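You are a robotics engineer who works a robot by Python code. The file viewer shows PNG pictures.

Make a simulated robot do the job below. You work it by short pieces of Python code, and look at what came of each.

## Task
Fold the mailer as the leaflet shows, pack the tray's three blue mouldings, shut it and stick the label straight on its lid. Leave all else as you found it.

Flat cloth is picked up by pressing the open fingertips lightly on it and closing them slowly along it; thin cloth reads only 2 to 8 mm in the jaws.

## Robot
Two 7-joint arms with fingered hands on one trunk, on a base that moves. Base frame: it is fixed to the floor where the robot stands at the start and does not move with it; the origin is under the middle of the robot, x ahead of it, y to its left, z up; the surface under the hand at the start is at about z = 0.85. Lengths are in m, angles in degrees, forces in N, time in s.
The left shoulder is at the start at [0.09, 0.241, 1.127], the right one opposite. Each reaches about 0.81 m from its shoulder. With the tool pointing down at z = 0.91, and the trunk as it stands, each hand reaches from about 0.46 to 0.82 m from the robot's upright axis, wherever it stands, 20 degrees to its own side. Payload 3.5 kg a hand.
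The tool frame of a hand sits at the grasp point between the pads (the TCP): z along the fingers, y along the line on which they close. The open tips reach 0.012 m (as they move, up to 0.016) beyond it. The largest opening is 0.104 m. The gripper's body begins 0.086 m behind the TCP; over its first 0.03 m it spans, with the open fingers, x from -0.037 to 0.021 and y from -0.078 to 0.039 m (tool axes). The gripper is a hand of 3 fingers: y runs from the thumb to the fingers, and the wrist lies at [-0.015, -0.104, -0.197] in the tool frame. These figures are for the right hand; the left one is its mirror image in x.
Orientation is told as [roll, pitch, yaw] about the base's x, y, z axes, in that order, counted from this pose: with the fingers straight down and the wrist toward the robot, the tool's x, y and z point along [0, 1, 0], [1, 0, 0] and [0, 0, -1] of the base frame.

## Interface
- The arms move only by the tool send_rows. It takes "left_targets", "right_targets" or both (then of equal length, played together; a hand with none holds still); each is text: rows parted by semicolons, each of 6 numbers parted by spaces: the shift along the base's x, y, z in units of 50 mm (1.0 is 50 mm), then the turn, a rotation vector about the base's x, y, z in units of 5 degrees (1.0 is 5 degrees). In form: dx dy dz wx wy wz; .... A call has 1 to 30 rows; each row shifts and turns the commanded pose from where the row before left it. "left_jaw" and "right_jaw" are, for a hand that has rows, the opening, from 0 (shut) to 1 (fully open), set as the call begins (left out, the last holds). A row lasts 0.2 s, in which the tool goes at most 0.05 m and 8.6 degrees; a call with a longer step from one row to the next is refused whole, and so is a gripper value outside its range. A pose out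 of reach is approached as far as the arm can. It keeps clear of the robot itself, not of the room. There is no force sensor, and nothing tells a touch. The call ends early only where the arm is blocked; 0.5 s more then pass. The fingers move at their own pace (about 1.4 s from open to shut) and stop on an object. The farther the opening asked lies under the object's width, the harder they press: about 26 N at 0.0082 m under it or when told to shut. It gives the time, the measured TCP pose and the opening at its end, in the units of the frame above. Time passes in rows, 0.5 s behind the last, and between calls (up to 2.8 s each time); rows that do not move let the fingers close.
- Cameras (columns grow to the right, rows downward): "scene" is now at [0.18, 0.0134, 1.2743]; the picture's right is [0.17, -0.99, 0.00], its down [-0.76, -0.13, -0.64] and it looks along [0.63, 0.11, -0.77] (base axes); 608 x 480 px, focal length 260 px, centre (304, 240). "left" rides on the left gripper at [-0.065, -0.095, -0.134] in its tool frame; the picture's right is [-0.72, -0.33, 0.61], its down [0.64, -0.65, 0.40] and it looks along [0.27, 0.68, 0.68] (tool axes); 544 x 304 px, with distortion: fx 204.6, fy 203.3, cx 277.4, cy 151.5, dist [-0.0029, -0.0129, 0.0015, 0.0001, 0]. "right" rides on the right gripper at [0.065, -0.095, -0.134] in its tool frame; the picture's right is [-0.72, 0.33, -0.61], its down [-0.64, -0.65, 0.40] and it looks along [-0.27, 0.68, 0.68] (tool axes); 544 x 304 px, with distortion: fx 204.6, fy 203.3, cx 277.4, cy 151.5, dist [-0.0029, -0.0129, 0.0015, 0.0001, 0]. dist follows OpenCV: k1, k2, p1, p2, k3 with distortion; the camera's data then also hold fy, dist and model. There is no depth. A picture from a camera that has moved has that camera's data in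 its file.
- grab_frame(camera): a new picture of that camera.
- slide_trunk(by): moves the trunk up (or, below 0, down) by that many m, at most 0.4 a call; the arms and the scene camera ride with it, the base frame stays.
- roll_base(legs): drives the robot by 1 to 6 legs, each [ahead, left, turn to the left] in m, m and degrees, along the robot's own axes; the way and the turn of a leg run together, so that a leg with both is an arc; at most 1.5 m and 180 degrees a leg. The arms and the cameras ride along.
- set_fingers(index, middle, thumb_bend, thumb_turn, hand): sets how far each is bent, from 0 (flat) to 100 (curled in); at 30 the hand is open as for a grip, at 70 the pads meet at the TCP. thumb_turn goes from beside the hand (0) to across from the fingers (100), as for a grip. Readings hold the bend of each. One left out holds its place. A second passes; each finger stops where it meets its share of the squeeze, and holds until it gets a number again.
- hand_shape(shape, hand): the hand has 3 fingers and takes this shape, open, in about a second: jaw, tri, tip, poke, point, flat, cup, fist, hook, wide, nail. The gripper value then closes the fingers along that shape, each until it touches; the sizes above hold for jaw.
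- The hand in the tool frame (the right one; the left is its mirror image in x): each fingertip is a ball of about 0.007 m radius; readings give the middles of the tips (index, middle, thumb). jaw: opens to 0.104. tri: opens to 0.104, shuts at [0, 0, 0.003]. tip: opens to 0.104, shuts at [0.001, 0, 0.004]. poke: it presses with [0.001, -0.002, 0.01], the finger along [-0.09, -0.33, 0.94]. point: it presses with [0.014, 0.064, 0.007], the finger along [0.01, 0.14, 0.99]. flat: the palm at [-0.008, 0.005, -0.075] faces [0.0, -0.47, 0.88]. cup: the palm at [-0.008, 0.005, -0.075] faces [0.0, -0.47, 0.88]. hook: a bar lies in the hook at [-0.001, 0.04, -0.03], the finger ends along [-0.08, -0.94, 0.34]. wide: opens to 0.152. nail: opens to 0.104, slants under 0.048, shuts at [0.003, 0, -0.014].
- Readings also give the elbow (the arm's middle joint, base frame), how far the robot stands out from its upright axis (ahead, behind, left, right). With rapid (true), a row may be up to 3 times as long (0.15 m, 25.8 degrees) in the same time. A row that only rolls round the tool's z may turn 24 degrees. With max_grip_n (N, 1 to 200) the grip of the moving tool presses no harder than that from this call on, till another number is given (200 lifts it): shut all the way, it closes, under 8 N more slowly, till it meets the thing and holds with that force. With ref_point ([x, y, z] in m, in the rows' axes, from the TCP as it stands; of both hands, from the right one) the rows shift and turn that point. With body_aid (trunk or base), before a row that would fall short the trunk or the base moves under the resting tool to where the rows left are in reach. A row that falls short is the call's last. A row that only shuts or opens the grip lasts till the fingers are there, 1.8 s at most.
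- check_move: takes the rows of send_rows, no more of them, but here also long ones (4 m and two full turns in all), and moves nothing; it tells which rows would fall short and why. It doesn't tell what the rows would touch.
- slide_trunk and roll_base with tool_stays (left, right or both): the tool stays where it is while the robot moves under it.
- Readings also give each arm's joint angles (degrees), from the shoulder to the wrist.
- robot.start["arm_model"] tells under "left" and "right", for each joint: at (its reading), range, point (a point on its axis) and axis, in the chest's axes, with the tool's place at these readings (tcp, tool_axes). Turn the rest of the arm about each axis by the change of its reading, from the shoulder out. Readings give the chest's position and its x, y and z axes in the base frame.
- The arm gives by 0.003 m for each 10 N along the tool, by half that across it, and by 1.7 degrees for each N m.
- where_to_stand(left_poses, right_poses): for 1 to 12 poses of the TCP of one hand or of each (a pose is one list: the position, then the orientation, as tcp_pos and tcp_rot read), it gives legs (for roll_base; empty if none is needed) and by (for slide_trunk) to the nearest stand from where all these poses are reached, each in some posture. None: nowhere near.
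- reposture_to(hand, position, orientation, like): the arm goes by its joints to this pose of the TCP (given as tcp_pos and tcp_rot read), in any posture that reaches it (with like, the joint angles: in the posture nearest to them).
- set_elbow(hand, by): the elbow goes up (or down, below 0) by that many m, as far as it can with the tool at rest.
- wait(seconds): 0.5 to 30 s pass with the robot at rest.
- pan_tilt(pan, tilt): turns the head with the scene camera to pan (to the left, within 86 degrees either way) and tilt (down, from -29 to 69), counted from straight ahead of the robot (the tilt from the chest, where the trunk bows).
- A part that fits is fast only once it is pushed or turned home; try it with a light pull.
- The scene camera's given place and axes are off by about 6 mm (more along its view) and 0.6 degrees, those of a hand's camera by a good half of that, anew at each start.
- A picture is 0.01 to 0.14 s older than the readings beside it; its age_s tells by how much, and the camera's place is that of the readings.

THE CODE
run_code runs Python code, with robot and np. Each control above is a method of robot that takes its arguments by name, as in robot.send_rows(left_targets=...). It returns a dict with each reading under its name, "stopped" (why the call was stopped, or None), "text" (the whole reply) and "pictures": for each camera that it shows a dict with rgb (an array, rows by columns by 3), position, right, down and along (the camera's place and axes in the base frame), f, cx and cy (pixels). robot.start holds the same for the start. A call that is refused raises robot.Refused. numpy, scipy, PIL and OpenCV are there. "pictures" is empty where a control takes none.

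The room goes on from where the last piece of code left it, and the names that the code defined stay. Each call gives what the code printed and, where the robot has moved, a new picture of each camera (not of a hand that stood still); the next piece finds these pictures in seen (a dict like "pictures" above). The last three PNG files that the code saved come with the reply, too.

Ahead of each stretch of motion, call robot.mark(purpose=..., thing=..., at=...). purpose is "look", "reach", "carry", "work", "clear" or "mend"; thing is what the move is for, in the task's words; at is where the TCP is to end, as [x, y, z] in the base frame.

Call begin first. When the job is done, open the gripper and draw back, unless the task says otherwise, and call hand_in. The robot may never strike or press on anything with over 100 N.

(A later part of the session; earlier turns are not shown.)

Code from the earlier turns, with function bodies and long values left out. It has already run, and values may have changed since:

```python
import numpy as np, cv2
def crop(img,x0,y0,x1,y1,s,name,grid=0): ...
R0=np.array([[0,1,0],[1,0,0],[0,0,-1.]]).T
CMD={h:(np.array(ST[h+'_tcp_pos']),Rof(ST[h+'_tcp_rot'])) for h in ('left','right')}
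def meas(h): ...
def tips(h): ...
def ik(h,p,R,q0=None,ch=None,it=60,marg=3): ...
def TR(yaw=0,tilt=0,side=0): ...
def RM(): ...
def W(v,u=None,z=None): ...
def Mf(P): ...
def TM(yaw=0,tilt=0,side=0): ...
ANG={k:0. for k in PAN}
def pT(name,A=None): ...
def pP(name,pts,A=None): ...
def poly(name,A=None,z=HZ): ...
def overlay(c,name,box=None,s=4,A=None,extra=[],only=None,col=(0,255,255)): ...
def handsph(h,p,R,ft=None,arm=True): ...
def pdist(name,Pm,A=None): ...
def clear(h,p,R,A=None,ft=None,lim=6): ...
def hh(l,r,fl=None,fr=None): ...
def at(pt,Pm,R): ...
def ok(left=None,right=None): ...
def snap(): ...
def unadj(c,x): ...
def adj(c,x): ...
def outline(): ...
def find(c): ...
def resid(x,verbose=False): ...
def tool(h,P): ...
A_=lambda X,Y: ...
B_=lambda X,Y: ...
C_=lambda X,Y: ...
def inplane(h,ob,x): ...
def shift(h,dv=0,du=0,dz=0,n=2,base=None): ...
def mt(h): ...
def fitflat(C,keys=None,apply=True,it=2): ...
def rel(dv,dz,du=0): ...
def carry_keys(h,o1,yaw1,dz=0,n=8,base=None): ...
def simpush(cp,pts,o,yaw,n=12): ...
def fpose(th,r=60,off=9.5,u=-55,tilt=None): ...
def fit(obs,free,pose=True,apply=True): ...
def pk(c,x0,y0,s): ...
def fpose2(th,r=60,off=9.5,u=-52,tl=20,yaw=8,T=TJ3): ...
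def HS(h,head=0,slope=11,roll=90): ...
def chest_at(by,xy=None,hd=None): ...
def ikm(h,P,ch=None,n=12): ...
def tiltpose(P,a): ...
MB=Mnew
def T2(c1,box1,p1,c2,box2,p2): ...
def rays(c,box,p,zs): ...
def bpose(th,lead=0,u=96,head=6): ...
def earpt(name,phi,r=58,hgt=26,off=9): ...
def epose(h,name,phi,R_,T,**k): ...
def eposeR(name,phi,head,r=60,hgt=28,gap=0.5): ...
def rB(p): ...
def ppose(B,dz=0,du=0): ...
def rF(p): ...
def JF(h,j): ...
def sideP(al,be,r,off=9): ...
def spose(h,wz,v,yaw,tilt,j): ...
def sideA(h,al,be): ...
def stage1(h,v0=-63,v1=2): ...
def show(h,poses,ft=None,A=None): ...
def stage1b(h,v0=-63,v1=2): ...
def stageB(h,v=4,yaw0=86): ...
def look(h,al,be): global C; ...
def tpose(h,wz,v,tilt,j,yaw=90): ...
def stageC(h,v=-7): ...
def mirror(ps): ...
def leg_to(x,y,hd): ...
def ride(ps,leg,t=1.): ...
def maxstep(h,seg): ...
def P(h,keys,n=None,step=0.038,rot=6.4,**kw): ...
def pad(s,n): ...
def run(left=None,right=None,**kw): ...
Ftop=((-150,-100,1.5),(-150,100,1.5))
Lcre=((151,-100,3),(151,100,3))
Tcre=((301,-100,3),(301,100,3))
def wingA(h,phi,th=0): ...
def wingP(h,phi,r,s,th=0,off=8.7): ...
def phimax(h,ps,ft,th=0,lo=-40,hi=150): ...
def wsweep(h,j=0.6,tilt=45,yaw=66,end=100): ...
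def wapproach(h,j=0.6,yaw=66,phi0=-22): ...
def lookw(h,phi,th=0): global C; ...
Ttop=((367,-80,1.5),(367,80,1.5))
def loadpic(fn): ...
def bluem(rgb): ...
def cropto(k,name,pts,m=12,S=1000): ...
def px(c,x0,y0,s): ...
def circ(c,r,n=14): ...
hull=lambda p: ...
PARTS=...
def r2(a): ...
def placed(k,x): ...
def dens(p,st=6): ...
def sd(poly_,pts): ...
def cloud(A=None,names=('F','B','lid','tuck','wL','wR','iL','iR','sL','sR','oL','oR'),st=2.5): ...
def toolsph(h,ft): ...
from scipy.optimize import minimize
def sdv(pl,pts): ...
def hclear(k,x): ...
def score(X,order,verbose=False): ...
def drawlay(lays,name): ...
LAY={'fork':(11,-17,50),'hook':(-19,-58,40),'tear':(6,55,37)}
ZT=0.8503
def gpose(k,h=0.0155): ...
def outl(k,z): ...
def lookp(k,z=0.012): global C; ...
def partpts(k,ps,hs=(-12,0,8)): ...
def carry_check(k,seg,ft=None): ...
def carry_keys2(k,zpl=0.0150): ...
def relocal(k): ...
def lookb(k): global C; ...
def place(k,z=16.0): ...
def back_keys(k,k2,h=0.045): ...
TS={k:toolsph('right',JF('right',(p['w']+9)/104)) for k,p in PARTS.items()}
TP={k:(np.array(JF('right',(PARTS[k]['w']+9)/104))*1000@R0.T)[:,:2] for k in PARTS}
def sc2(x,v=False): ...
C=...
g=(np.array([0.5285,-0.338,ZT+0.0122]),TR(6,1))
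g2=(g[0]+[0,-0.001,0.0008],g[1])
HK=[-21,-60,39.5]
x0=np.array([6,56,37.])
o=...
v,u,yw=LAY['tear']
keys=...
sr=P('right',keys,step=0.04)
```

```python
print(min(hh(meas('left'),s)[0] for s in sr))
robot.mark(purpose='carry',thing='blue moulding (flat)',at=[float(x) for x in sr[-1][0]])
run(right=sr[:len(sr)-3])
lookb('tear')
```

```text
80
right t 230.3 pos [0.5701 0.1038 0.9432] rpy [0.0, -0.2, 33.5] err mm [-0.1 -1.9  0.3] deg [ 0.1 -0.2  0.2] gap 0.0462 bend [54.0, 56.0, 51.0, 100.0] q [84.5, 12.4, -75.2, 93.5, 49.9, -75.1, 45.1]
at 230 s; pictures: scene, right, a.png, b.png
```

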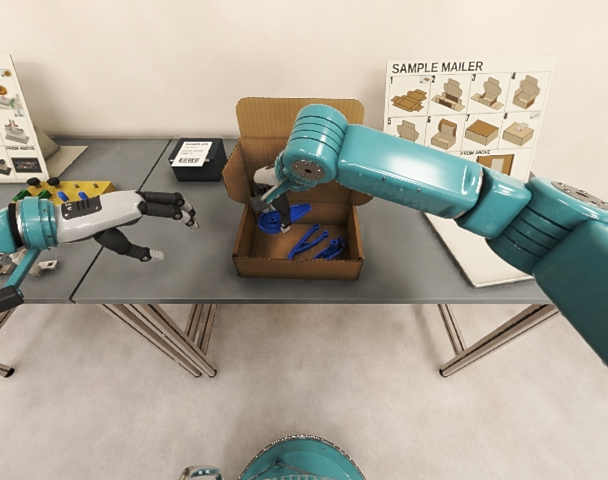

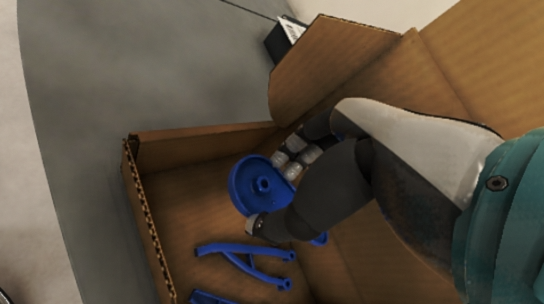

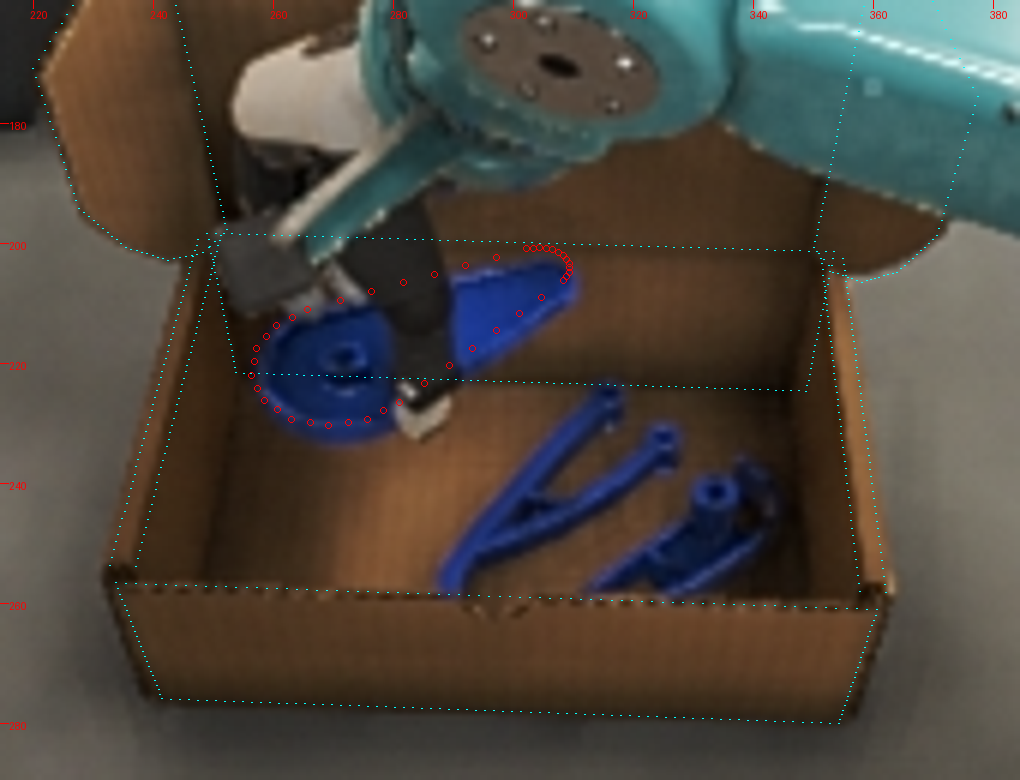

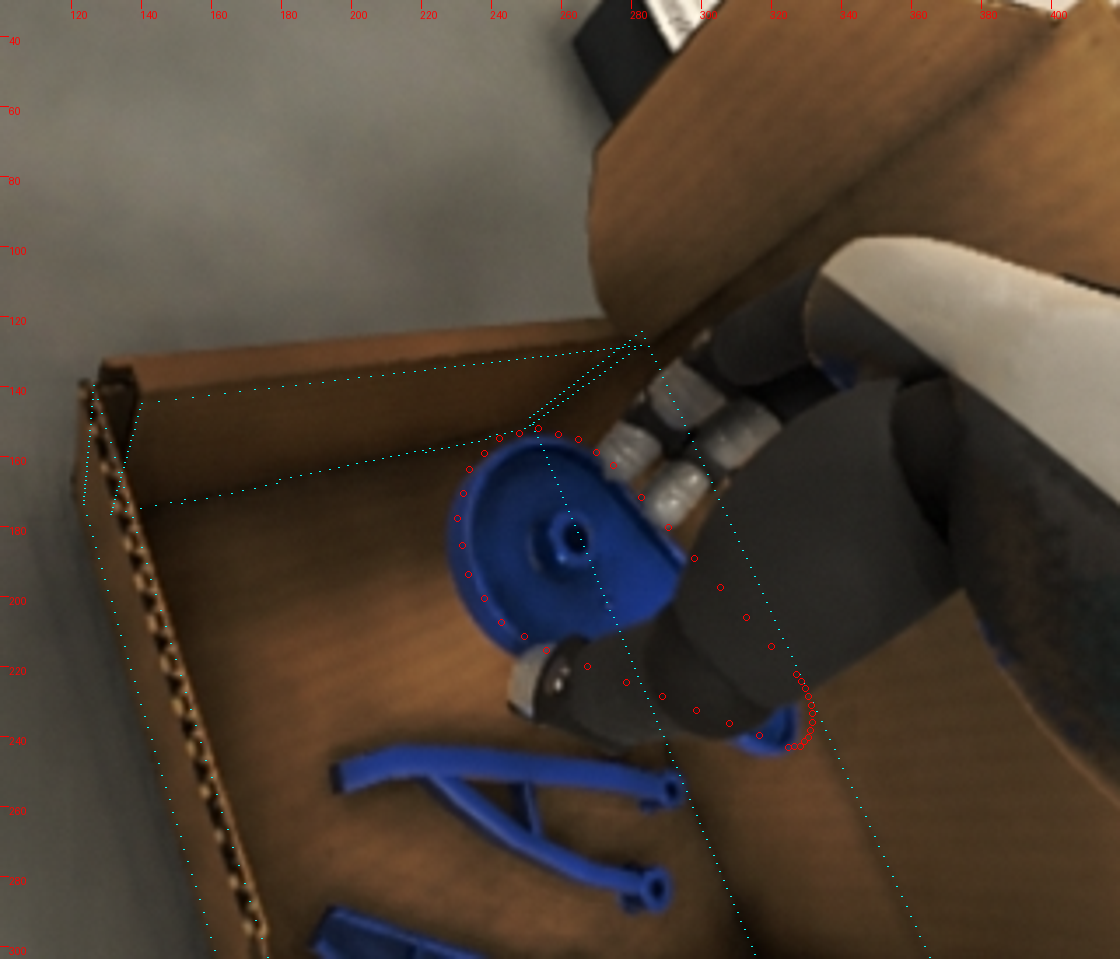

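```python
LAY['tear']=(6.5,57,36); v,u,yw=LAY['tear']
r=place('tear',15.3)
print(np.round(Mf(tips('right')),1).tolist())
sr=[CMD['right']]*2+P('right',[(W(v,u,45),TM(yw)),(W(v-5,u-8,95),TM(yw))],n=3)
if not r.get('stopped') and abs(Mf(meas('right')[0])[2]-15.5)<3:
    robot.mark(purpose='clear',thing='blue moulding (flat)',at=[float(x) for x in sr[-1][0]])
    run(right=sr,rj=0.56,max_grip_n=200)
C=snap(); ex=list(partpts('tear',(W(v,u,15),TM(yw)),(-3,)))
overlay(C['scene'],'a.png',box=(215,160,385,290),s=6,only=['B','wL','wR','F','sL','sR'],extra=ex)
overlay(C['right'],'b.png',box=(100,30,420,304),s=3.5,only=['B','F','iL','iR'],extra=ex)
```

```text
right t 231.6 pos [0.5708 0.1136 0.8654] rpy [0.1, -0.3, 34.0] err mm [-1.3 -0.6 -0.2] deg [ 0.3 -0.2  0.1] gap 0.0462 bend [54.0, 56.0, 51.0, 100.0] q [77.7, 10.9, -80.3, 88.6, 42.8, -67.0, 45.6]
[[24.0, 77.7, 10.8], [32.7, 62.6, 10.9], [-21.9, 34.9, 12.1]]
right t 233.9 pos [0.5666 0.1073 0.9449] rpy [0.2, -0.4, 34.0] err mm [-0.2  0.9 -0.4] deg [ 0.4 -0.2  0.1] gap 0.0578 bend [48.0, 48.0, 47.0, 100.0] q [85.2, 12.3, -75.6, 94.1, 50.3, -75.2, 45.6]
at 234 s; pictures: scene, right, a.png, b.png
```

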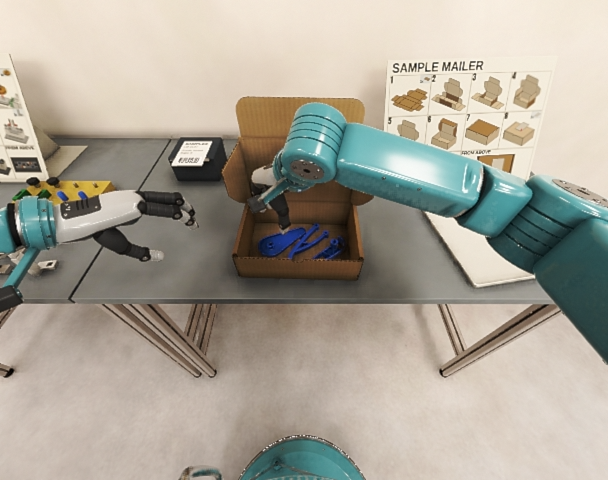

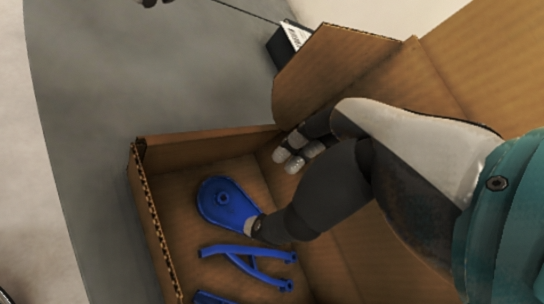

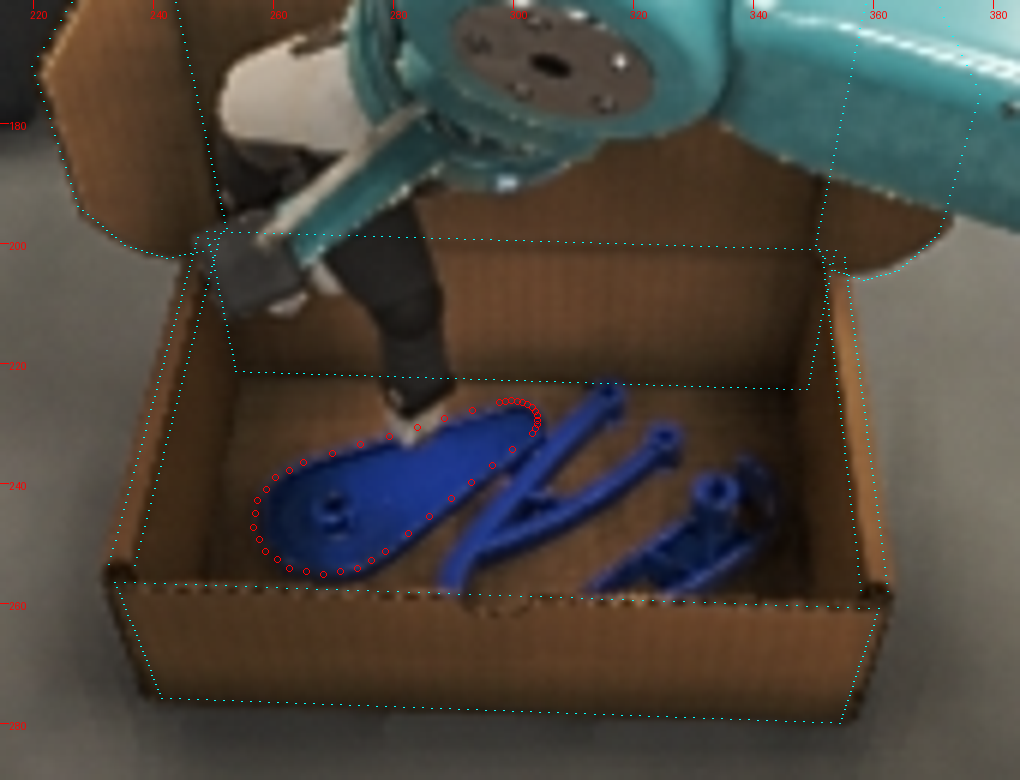

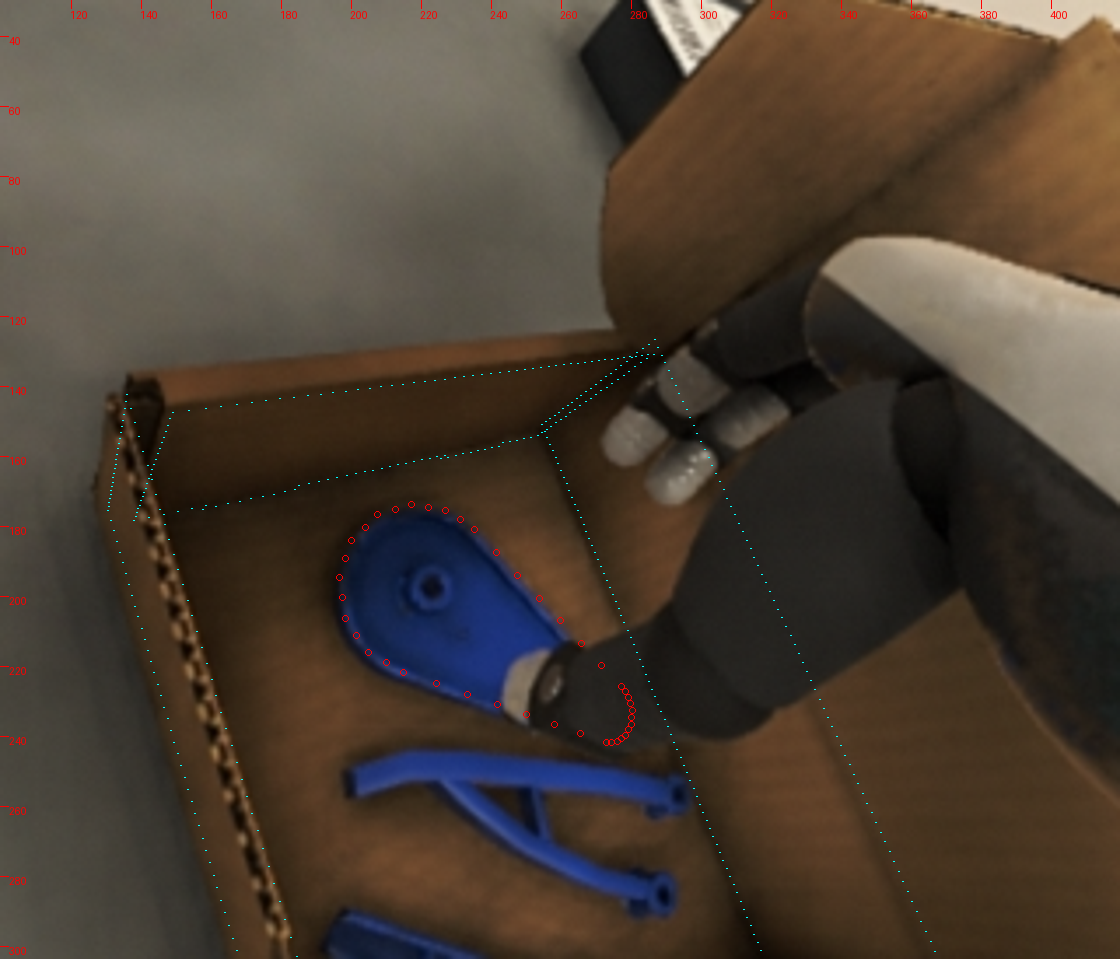

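```python
def tuckA(phi,th=None,A=None):
    A=dict(A or ANG); A['tuck']=phi
    if th is not None: A['lid']=th
    return A
def tuckP(phi,r,u,th=None,off=8.7): return pP('tuck',[(301+r,u,1.5-off)],tuckA(phi,th))[0]
def lidP(s,u,th=None,off=8.7): return pP('lid',[(151+s,u,1.5-off)],tuckA(0,th))[0]
F1=JF('right',1.0)
for yaw,tilt,s in ((15,65,100),(25,62,100),(10,60,96)):
    sup=at(F1[0],lidP(s,-8,6,-8.7),TM(yaw,tilt))
    print(yaw,tilt,np.round(sup[0],3),ikm('right',sup,n=3),clear('right',*sup,tuckA(105,6),F1,15))
FL=JF('left',.8)
for yaw,tilt in ((-35,10),(-45,15),(-25,5)):
    out=[]
    for phi,r in ((-14,54),(20,53),(50,50),(80,47),(105,45)):
        ps=at(FL[0],tuckP(phi,r,28,6),TM(yaw,tilt)); k=ikm('left',ps,n=2)
        out.append((k and k[0],hh(ps,sup,FL,F1),clear('left',*ps,tuckA(phi,6),FL,6)))
    print(yaw,tilt); [print('   ',o) for o in out]
```

```text
15 65 [0.593 0.035 0.972] (31, [61.0, 28.0, -88.0, 113.0, -50.0, -73.0, 95.0], np.float64(0.983)) {'lid': ('middletip', -4.2), 'tuck': ('middle', 7.6)}
25 62 [0.593 0.03  0.974] (28, [48.0, 33.0, -69.0, 116.0, -47.0, -49.0, 87.0], np.float64(0.955)) {'lid': ('middletip', -6.9), 'tuck': ('middle', 4.1)}
10 60 [0.588 0.037 0.971] (29, [62.0, 24.0, -87.0, 115.0, -43.0, -81.0, 88.0], np.float64(0.983)) {'lid': ('middletip', -2.7), 'tuck': ('middle', 6.1)}
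-35 10
    (29, (100, 'indextip', 'index'), {'tuck': ('index', -0.5)})
    (21, (92, 'indextip', 'index'), {'tuck': ('indextip', 0.2)})
    (20, (74, 'indextip', 'index'), {'tuck': ('indextip', 0.2)})
    (20, (53, 'indextip', 'index'), {'tuck': ('indextip', 0.2)})
    (22, (39, 'indextip', 'index'), {'tuck': ('middletip', -3.4)})
-45 15
    (39, (100, 'indextip', 'index'), {'tuck': ('index', -1.6)})
    (36, (92, 'indextip', 'index'), {'tuck': ('indextip', 0.2)})
    (32, (74, 'indextip', 'index'), {'tuck': ('indextip', 0.2)})
    (28, (53, 'indextip', 'index'), {'tuck': ('indextip', 0.2)})
    (28, (39, 'indextip', 'index'), {'tuck': ('middletip', -4.2)})
-25 5
    (15, (100, 'indextip', 'index'), {'tuck': ('indextip', 0.2)})
    (12, (92, 'indextip', 'index'), {'tuck': ('indextip', 0.2)})
    (10, (74, 'indextip', 'index'), {'tuck': ('indextip', 0.2)})
    (10, (53, 'indextip', 'index'), {'tuck': ('indextip', 0.2)})
    (11, (39, 'indextip', 'index'), {'tuck': ('middletip', -2.4)})
at 234 s; pictures: none, as the robot has not moved
```

```python
sup=at(F1[1],lidP(100,-26,5.5,-8.7),TM(15,65))
RP=TM(-45,15)
rk=[(W(-8,20,108),TM(28,22)),(W(5,-12,118),TM(19,48)),(sup[0]-RM()@[0.012,0,0],sup[1]),sup]
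sr=P('right',rk,rot=6.6)
bh=at(FL[0],tuckP(-20,53,28,4),RP)
lk=[at(FL[0],(-35,135,235),TM(-51,24)),at(FL[0],(30,65,304),TM(-47,17)),at(FL[0],(78,32,310),RP),bh]
sl=P('left',lk,step=0.036)
n=max(len(sl),len(sr)); sl=P('left',lk,n=n); sr=P('right',rk,n=n); print(len(sl),len(sr))
show('right',sr,F1); show('left',sl,FL)
print([hh(a,b,FL,F1)[0] for a,b in zip(sl,sr)])
TK=[(phi,at(FL[0],tuckP(phi,r,28,6),RP)) for phi,r in ((-2,54),(12,53),(26,52),(40,51),(54,50),(68,49),(81,48),(93,47),(103,46))]
print(ok(sl+[t[1] for t in TK],pad(sr,len(sl)+len(TK))))
q=None
for ps in sr:
    k=ik('right',*ps,q0=q); q=k[0]; print(np.round(q),np.round(k[1],4),np.round(k[3][3],2),np.round(k[3][5],2))
```

```text
11 11
[0.564 0.102 0.948] [-0. -4. 33.] tips [[44, 83, 97], [53, 69, 97], [-51, 10, 91]] {}
[0.56  0.095 0.951] [-0. -9. 31.] tips [[42, 74, 106], [51, 60, 106], [-54, 5, 89]] {}
[0.558 0.087 0.955] [ -0. -15.  29.] tips [[40, 64, 115], [48, 50, 115], [-56, 0, 86]] {}
[0.556 0.078 0.958] [ -0. -22.  26.] tips [[39, 52, 126], [47, 37, 126], [-56, -5, 83]] {}
[0.558 0.068 0.962] [ -0. -29.  24.] tips [[39, 39, 137], [47, 24, 137], [-52, -12, 79]] {}
[0.562 0.057 0.965] [ -1. -37.  21.] tips [[41, 25, 147], [48, 9, 147], [-44, -18, 76]] {}
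[0.566 0.049 0.967] [ -0. -45.  18.] tips [[43, 12, 155], [49, -4, 156], [-35, -23, 73]] {}
[0.57  0.042 0.969] [ -0. -52.  16.] tips [[42, 3, 163], [48, -13, 163], [-27, -26, 70]] {}
[0.572 0.038 0.971] [ -0. -58.  15.] tips [[40, -4, 169], [45, -20, 169], [-19, -28, 69]] {}
[0.575 0.035 0.972] [ -0. -63.  13.] tips [[40, -8, 173], [45, -25, 173], [-11, -29, 67]] {}
[0.59  0.034 0.973] [  0. -65.  13.] tips [[53, -10, 174], [57, -26, 174], [5, -29, 67]] {'lid': ('middletip', 2.8)}
[0.481 0.254 1.002] [ -0. -29. -56.] tips [[-68, 154, 172], [-54, 164, 172], [-114, 227, 126]] {}
[0.49  0.249 1.025] [ -0. -27. -55.] tips [[-59, 150, 193], [-45, 160, 193], [-106, 223, 149]] {}
[0.5   0.242 1.05 ] [ -0. -26. -54.] tips [[-46, 142, 217], [-33, 153, 217], [-96, 216, 175]] {}
[0.514 0.231 1.075] [ -0. -24. -53.] tips [[-31, 132, 240], [-18, 143, 240], [-84, 206, 202]] {}
[0.529 0.213 1.102] [ -0. -21. -52.] tips [[-14, 115, 266], [-1, 126, 266], [-69, 188, 231]] {}
[0.546 0.189 1.127] [ -0. -19. -50.] tips [[5, 91, 289], [18, 103, 289], [-52, 165, 257]] {}
[0.566 0.165 1.143] [ -0. -17. -49.] tips [[26, 68, 303], [39, 80, 303], [-33, 141, 275]] {}
[0.592 0.142 1.149] [ -0. -16. -48.] tips [[54, 47, 308], [66, 59, 308], [-7, 119, 282]] {}
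[0.613 0.126 1.152] [ -0. -15. -47.] tips [[77, 33, 310], [89, 45, 310], [14, 104, 285]] {}
[0.621 0.123 1.138] [  0. -15. -47.] tips [[85, 29, 297], [97, 41, 297], [22, 101, 272]] {}
[0.623 0.122 1.115] [  0. -15. -47.] tips [[87, 28, 274], [99, 40, 274], [24, 99, 249]] {}
[100, 98, 96, 100, 107, 117, 127, 133, 136, 123, 98]
True
[ 84.  15. -76.  99.  46. -75.  49.] 0.0 [ 0.4  -0.24  1.09] [0.47 0.03 1.14]
[ 83.  18. -76. 105.  40. -75.  55.] 0.0 [ 0.4  -0.25  1.08] [0.45 0.01 1.13]
[ 81.  21. -77. 112.  31. -75.  60.] 0.0 [ 0.39 -0.27  1.07] [0.43 0.   1.12]
[ 78.  24. -78. 117.  21. -75.  66.] 0.0 [ 0.38 -0.28  1.06] [ 0.41 -0.01  1.1 ]
[ 75.  26. -80. 121.   8. -75.  71.] 0.0 [ 0.37 -0.3   1.04] [ 0.39 -0.02  1.08]
[ 71.  28. -82. 123.  -5. -75.  75.] 0.0 [ 0.36 -0.31  1.03] [ 0.38 -0.03  1.06]
[ 67.  29. -83. 124. -18. -75.  80.] 0.0 [ 0.35 -0.31  1.01] [ 0.37 -0.03  1.03]
[ 64.  29. -85. 122. -30. -75.  84.] 0.0 [ 0.34 -0.31  1.  ] [ 0.36 -0.03  1.01]
[ 62.  29. -86. 120. -40. -74.  88.] 0.0 [ 0.33 -0.31  0.99] [ 0.36 -0.03  0.99]
[ 60.  29. -87. 118. -49. -75.  92.] 0.0 [ 0.33 -0.31  0.98] [ 0.36 -0.03  0.97]
[ 60.  28. -87. 114. -51. -73.  94.] 0.0 [ 0.33 -0.31  0.98] [ 0.38 -0.03  0.96]
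at 234 s; pictures: scene
```

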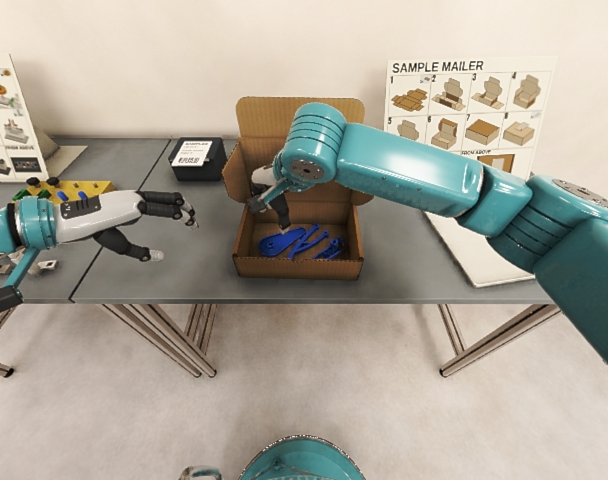

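```python
robot.mark(purpose='reach',thing="lid's tuck flap",at=[float(x) for x in sl[-1][0]])
run(sl,sr,lj=0.8,rj=1.0)
def lookt(A=None):
    global C
    print('L',np.round(Mf(tips('left'))).tolist(),'R',np.round(Mf(tips('right'))).tolist())
    C=snap(); only=['B','lid','tuck','wL','wR','F','sL','sR']; ex=list(tips('left'))+list(tips('right'))
    overlay(C['scene'],'a.png',box=(160,70,440,290),s=4,extra=ex,A=A,only=only)
    overlay(C['left'],'b.png',s=2,extra=ex,A=A,only=only)
    overlay(C['right'],'c.png',s=2,A=A,only=only,extra=ex)
lookt()
```

```text
left t 236.6 pos [0.6238 0.1201 1.115 ] rpy [-0.1, -15.2, -47.2] err mm [ 0.4 -1.4 -0.4] deg [-0.2 -0.1 -0.2] gap 0.0827 bend [38.0, 38.0, 38.0, 99.0] q [82.2, 24.5, -39.0, 94.1, 66.0, -81.0, 5.8]
right t 236.6 pos [0.5874 0.0343 0.9728] rpy [-0.5, -65.2, 13.3] err mm [-2.2  0.6  0.2] deg [-0.2 -0.2 -0.1] gap 0.098 bend [31.0, 30.0, 34.0, 97.0] q [60.2, 27.9, -87.7, 114.0, -51.2, -73.4, 94.4]
L [[88.0, 26.0, 273.0], [100.0, 38.0, 275.0], [24.0, 98.0, 249.0]] R [[49.0, -10.0, 173.0], [56.0, -25.0, 174.0], [2.0, -28.0, 67.0]]
at 238 s; pictures: scene, right, left, a.png, b.png, c.png
```

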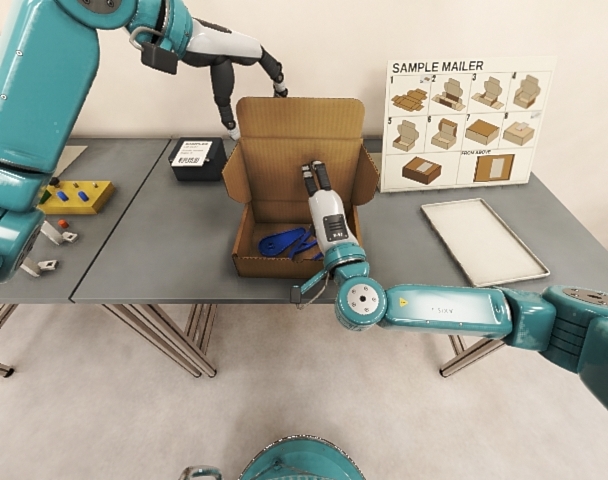

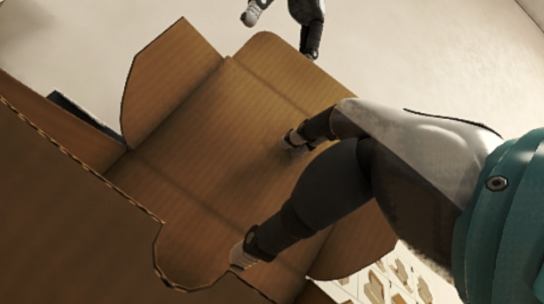

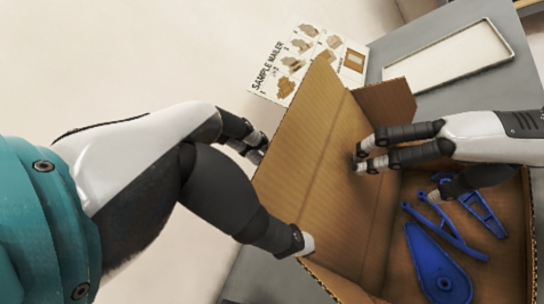

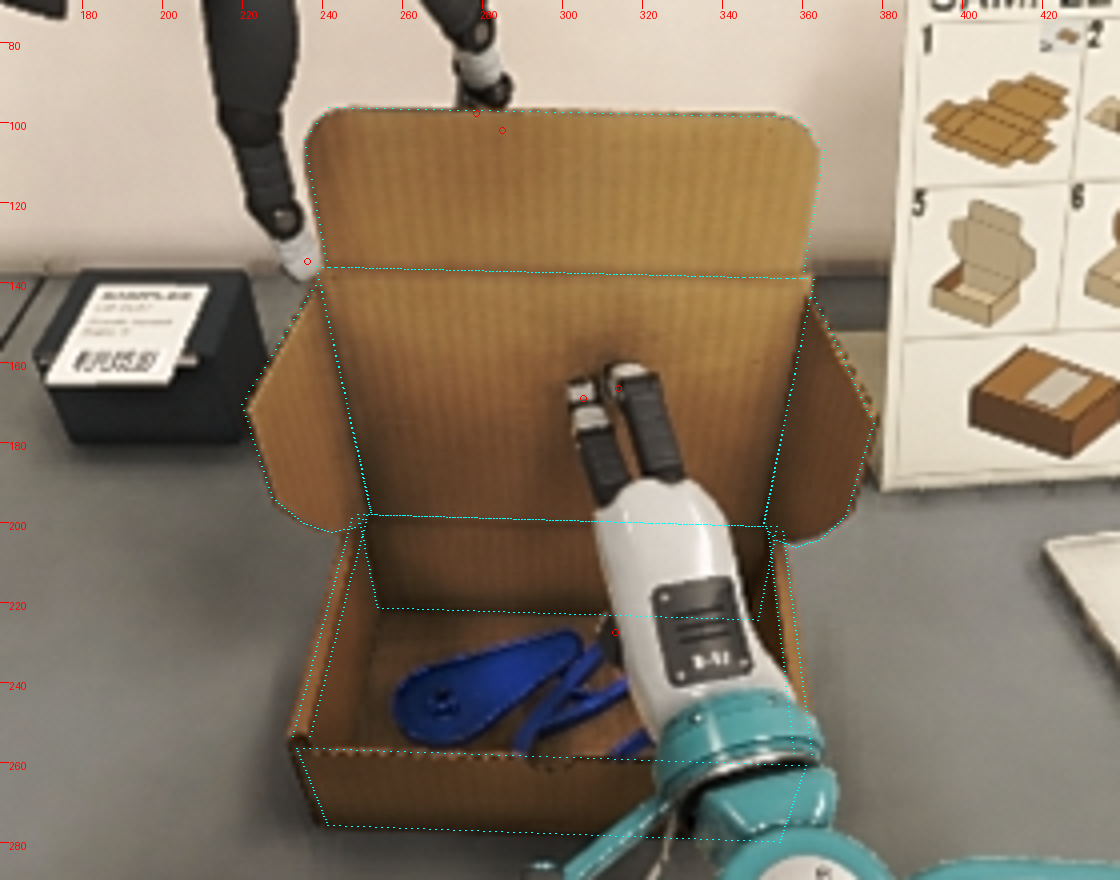

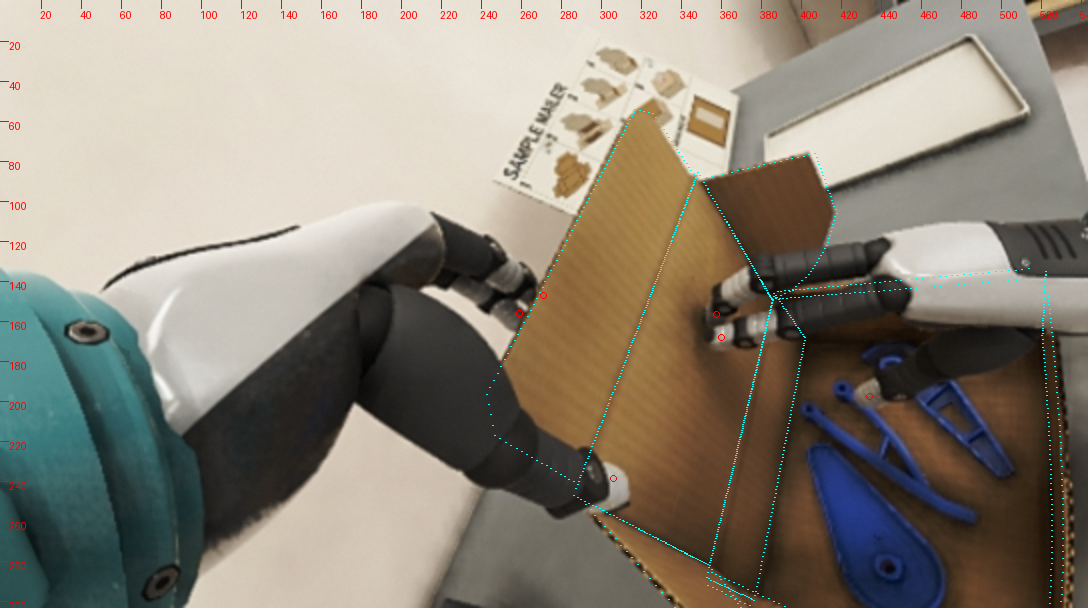

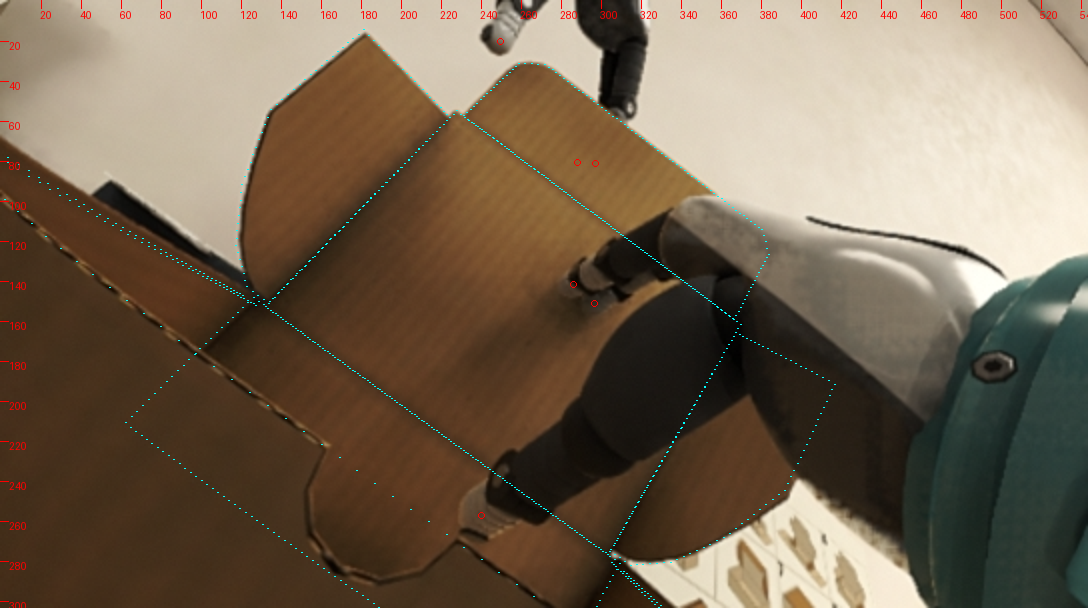

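```python
TK=[(phi,at(FL[0],tuckP(phi,r,28,th),RP)) for phi,r,th in ((-2,54,5),(12,54,7),(26,53,7.5),(40,52,7.5),(54,51,7.5),(68,50,7.5),(81,49,7.5),(93,48,7),(103,47,7))]
robot.mark(purpose='work',thing="lid's tuck flap",at=[float(x) for x in TK[-1][1][0]])
run(left=[t[1] for t in TK[:5]])
lookt(tuckA(52,7.5))
```

```text
left t 239.8 pos [0.5523 0.1244 1.1012] rpy [0.0, -15.6, -46.6] err mm [1.5 0.3 4. ] deg [-0.4 -0.4  0.5] gap 0.083 bend [36.0, 38.0, 38.0, 99.0] q [76.1, 30.5, -37.3, 114.2, 65.1, -84.6, 17.9]
L [[19.0, 25.0, 262.0], [29.0, 40.0, 261.0], [-48.0, 99.0, 235.0]] R [[48.0, -10.0, 172.0], [53.0, -26.0, 172.0], [1.0, -27.0, 66.0]]
at 241 s; pictures: scene, left, a.png, b.png, c.png
```

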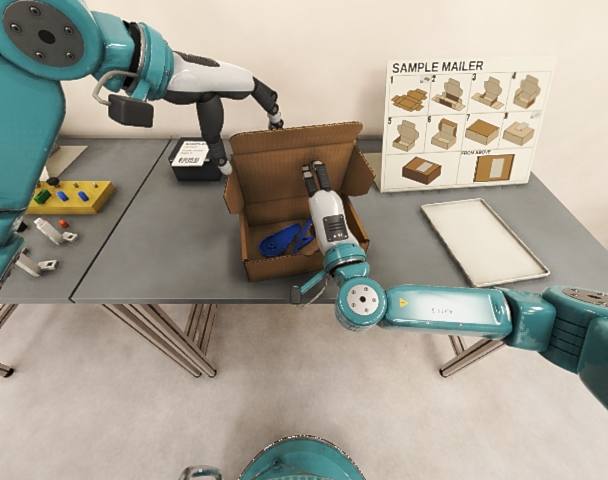

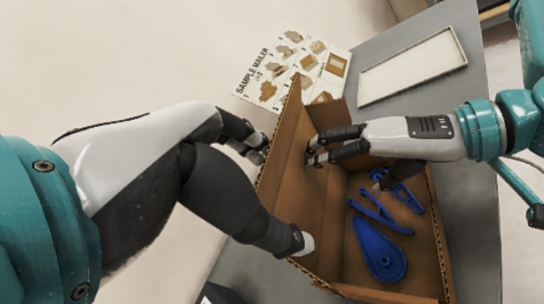

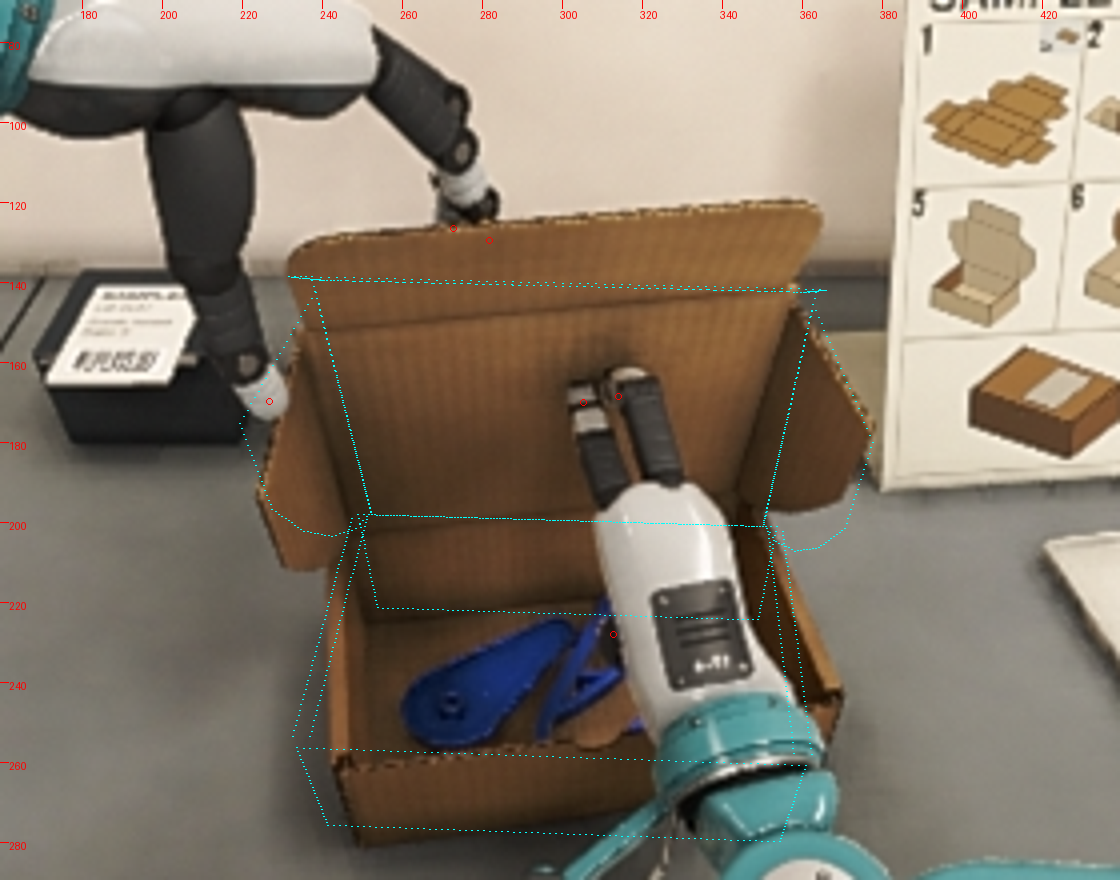

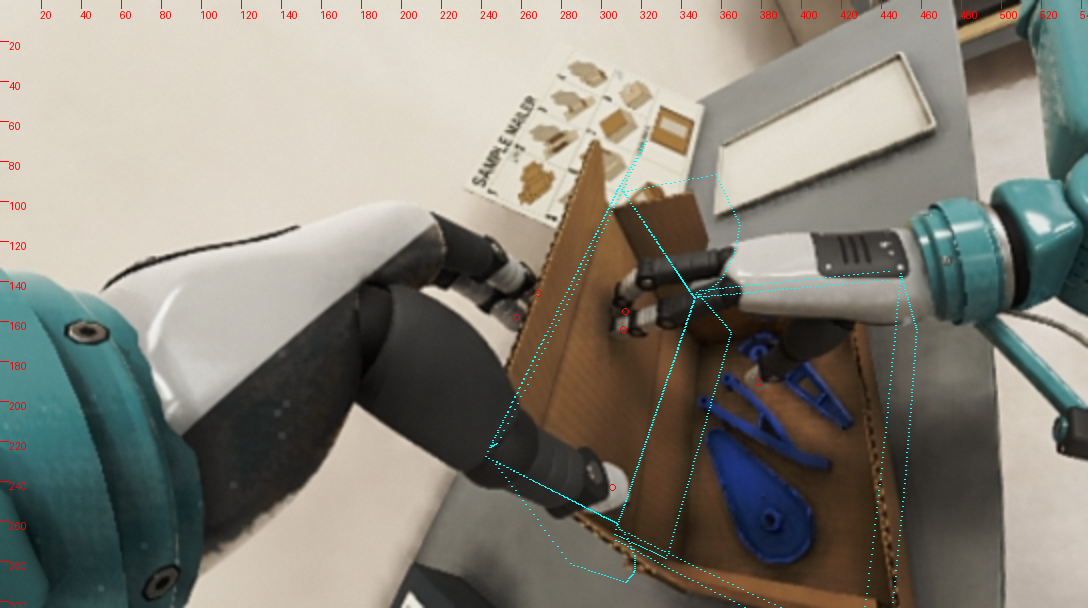

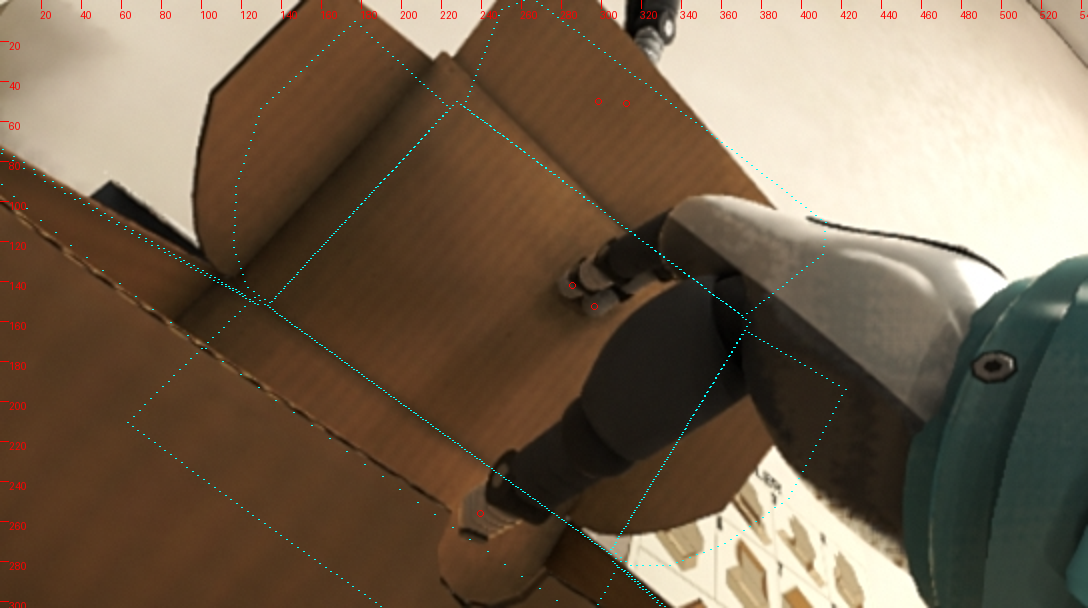

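```python
s_=pk(C['scene'],160,70,4); r_=pk(C['right'],0,0,2); l_=pk(C['left'],0,0,2)
Fbot=((-78.5,-100,0),(-78.5,100,0))
obs=[s_('F',Ftop,380,766),s_('F',Ftop,550,745),s_('F',(-150,114.5,1.5),342,770),s_('F',(-150,-114.5,1.5),838,706),s_('base',Fbot,380,843),s_('base',Fbot,580,820),
 s_('B',Lcre,400,527),s_('B',Lcre,570,511),s_('lid',Tcre,350,329),s_('lid',Tcre,750,294),s_('lid',(301,107,3),298,330),s_('tuck',Ttop,350,236),s_('tuck',Ttop,750,205),
 s_('wL',(274,171,1.5),259,490),s_('wR',(274,-171,1.5),875,421),
 r_('lid',(301,107,3),443,54),r_('wL',(220,171,1.5),210,93),r_('F',Ftop,100,265),r_('F',Ftop,400,471),r_('tuck',Ttop,700,113),
 l_('tuck',Ttop,560,245),l_('tuck',Ttop,520,340),l_('wR',(274,-171,1.5),693,196),l_('F',Ftop,880,480),l_('F',Ftop,893,590)]
MBprev=dict(o=MB['o'].copy(),yaw=MB['yaw'])
ANG.update(tuck=30,lid=12); MB['yaw']+=11
fit(obs,['F','B','lid','tuck','wL','wR']); print(MB)
lookt()
for h in ('left','right'):
    for pn in ('lid','tuck'):
        T=pT(pn); print(h,pn,np.round((Mf(tips(h))-T[:3,3])@T[:3,:3]-[151 if pn=='lid' else 301,0,0],1).tolist())
    print(clear(h,*meas(h),None,None,15))
```

```text
shift [ 9.9 -4.2] dyaw 1.26 {'F': np.float64(85.8), 'B': np.float64(87.6), 'lid': np.float64(19.8), 'tuck': np.float64(17.6), 'wL': np.float64(66.6), 'wR': np.float64(61.8)} res [ 0.  -0.6 -0.4  0.4 -1.  -0.6  1.5 -0.  -1.1 -1.8  0.5  0.3 -1.7  1.7  1.9  1.7 -2.3  2.  -0.2  1.4  0.8  0.5  2.5 -0.6  2.2  1.7  2.4 -1.7  0.  -0.1 -2.5
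 -1.  -0.4]
{'o': array([0.5741, 0.0548, 0.8503]), 'yaw': np.float64(10.205007198744944)}
L [[14.0, 25.0, 262.0], [27.0, 37.0, 261.0], [-35.0, 111.0, 235.0]] R [[35.0, -15.0, 172.0], [37.0, -32.0, 172.0], [-15.0, -23.0, 66.0]]
left lid [[197.9, 25.2, 8.8], [193.3, 37.3, -3.2], [186.8, 111.2, 64.2]]
left tuck [[47.9, 25.2, -6.0], [39.8, 37.3, -16.0], [54.0, 111.2, 50.1]]
{'tuck': ('indextip', -1.0)}
right lid [[105.4, -15.0, 16.0], [104.7, -32.2, 14.3], [19.6, -22.7, 94.6]]
right tuck [[-38.1, -15.0, 28.8], [-39.3, -32.2, 27.4], [-96.2, -22.7, 129.6]]
{'lid': ('middletip', 4.3)}
at 241 s; pictures: a.png, b.png, c.png
```

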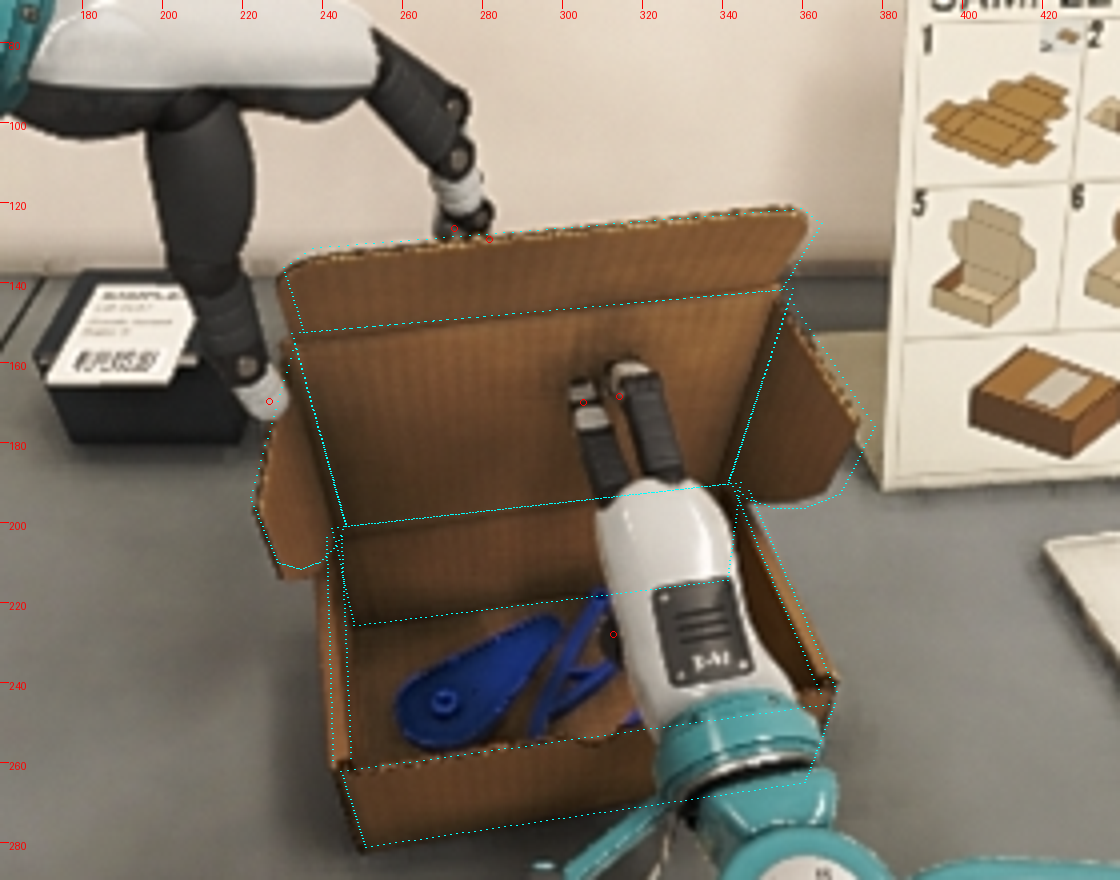

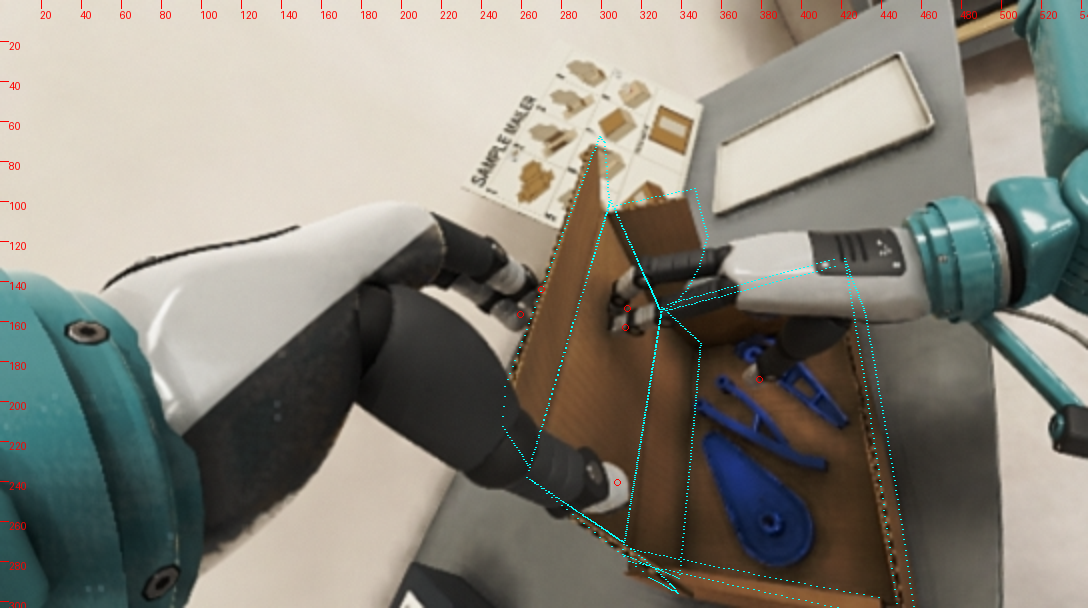

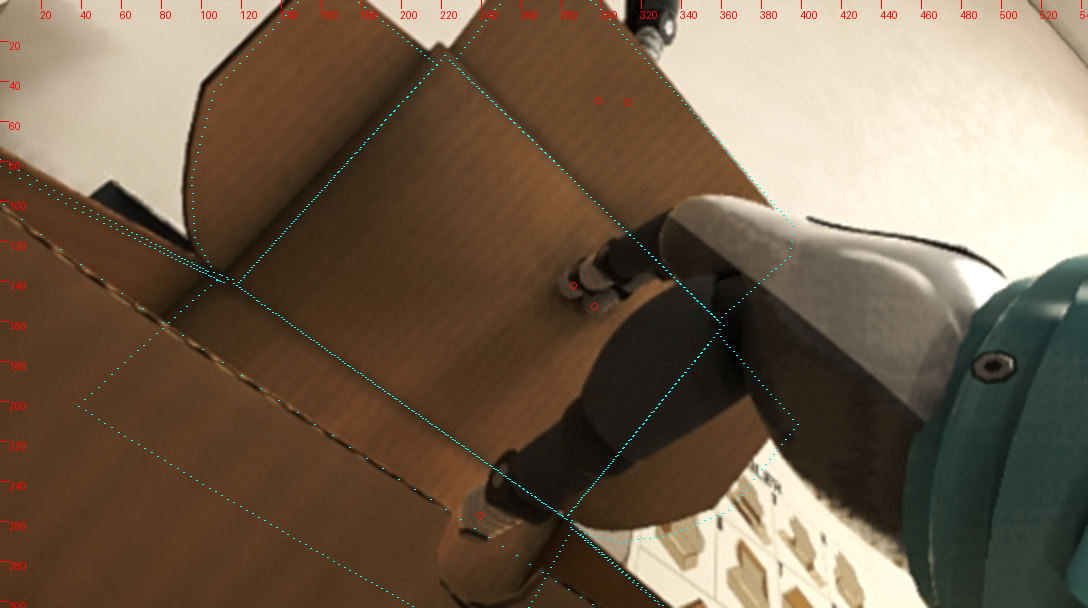

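```python
Rl=CMD['left'][1]
seg=P('left',[at(FL[0],(45,22,270),Rl),at(FL[0],(72,8,275),Rl),at(FL[0],(76,-20,275),Rl)],n=5)
show('left',seg,FL,tuckA(3,7)); print([hh(s,meas('right'),FL,None)[0] for s in seg])
robot.mark(purpose='mend',thing="lid's tuck flap",at=[float(x) for x in seg[-1][0]])
run(left=seg)
ANG.update(lid=7,tuck=3)
lookt()
```

```text
[0.564 0.124 1.104] [  0. -15. -47.] tips [[23, 26, 262], [38, 35, 262], [-23, 110, 238]] {}
[0.584 0.124 1.111] [  0. -15. -47.] tips [[43, 22, 270], [58, 32, 270], [-3, 106, 245]] {'tuck': ('middle', -6.4)}
[0.61  0.118 1.116] [  0. -15. -47.] tips [[67, 12, 275], [82, 22, 275], [21, 96, 250]] {'tuck': ('indextip', -3.0)}
[0.621 0.104 1.117] [  0. -15. -47.] tips [[76, -3, 275], [90, 6, 275], [30, 80, 251]] {'tuck': ('indextip', 5.8)}
[0.624 0.088 1.117] [  0. -15. -47.] tips [[76, -20, 275], [90, -11, 275], [30, 63, 251]] {'tuck': ('indextip', 5.8)}
[81, 90, 97, 98, 94]
left t 242.9 pos [0.6237 0.0872 1.1176] rpy [0.0, -14.7, -46.9] err mm [-0.4 -0.6  1. ] deg [0.2 0.2 0.2] gap 0.0837 bend [38.0, 38.0, 38.0, 99.0] q [83.9, 19.9, -41.4, 92.2, 62.8, -81.1, 8.7]
L [[75.0, -21.0, 275.0], [90.0, -12.0, 277.0], [28.0, 62.0, 252.0]] R [[36.0, -15.0, 173.0], [39.0, -32.0, 174.0], [-13.0, -23.0, 67.0]]
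at 243 s; pictures: scene, left, a.png, b.png, c.png
```

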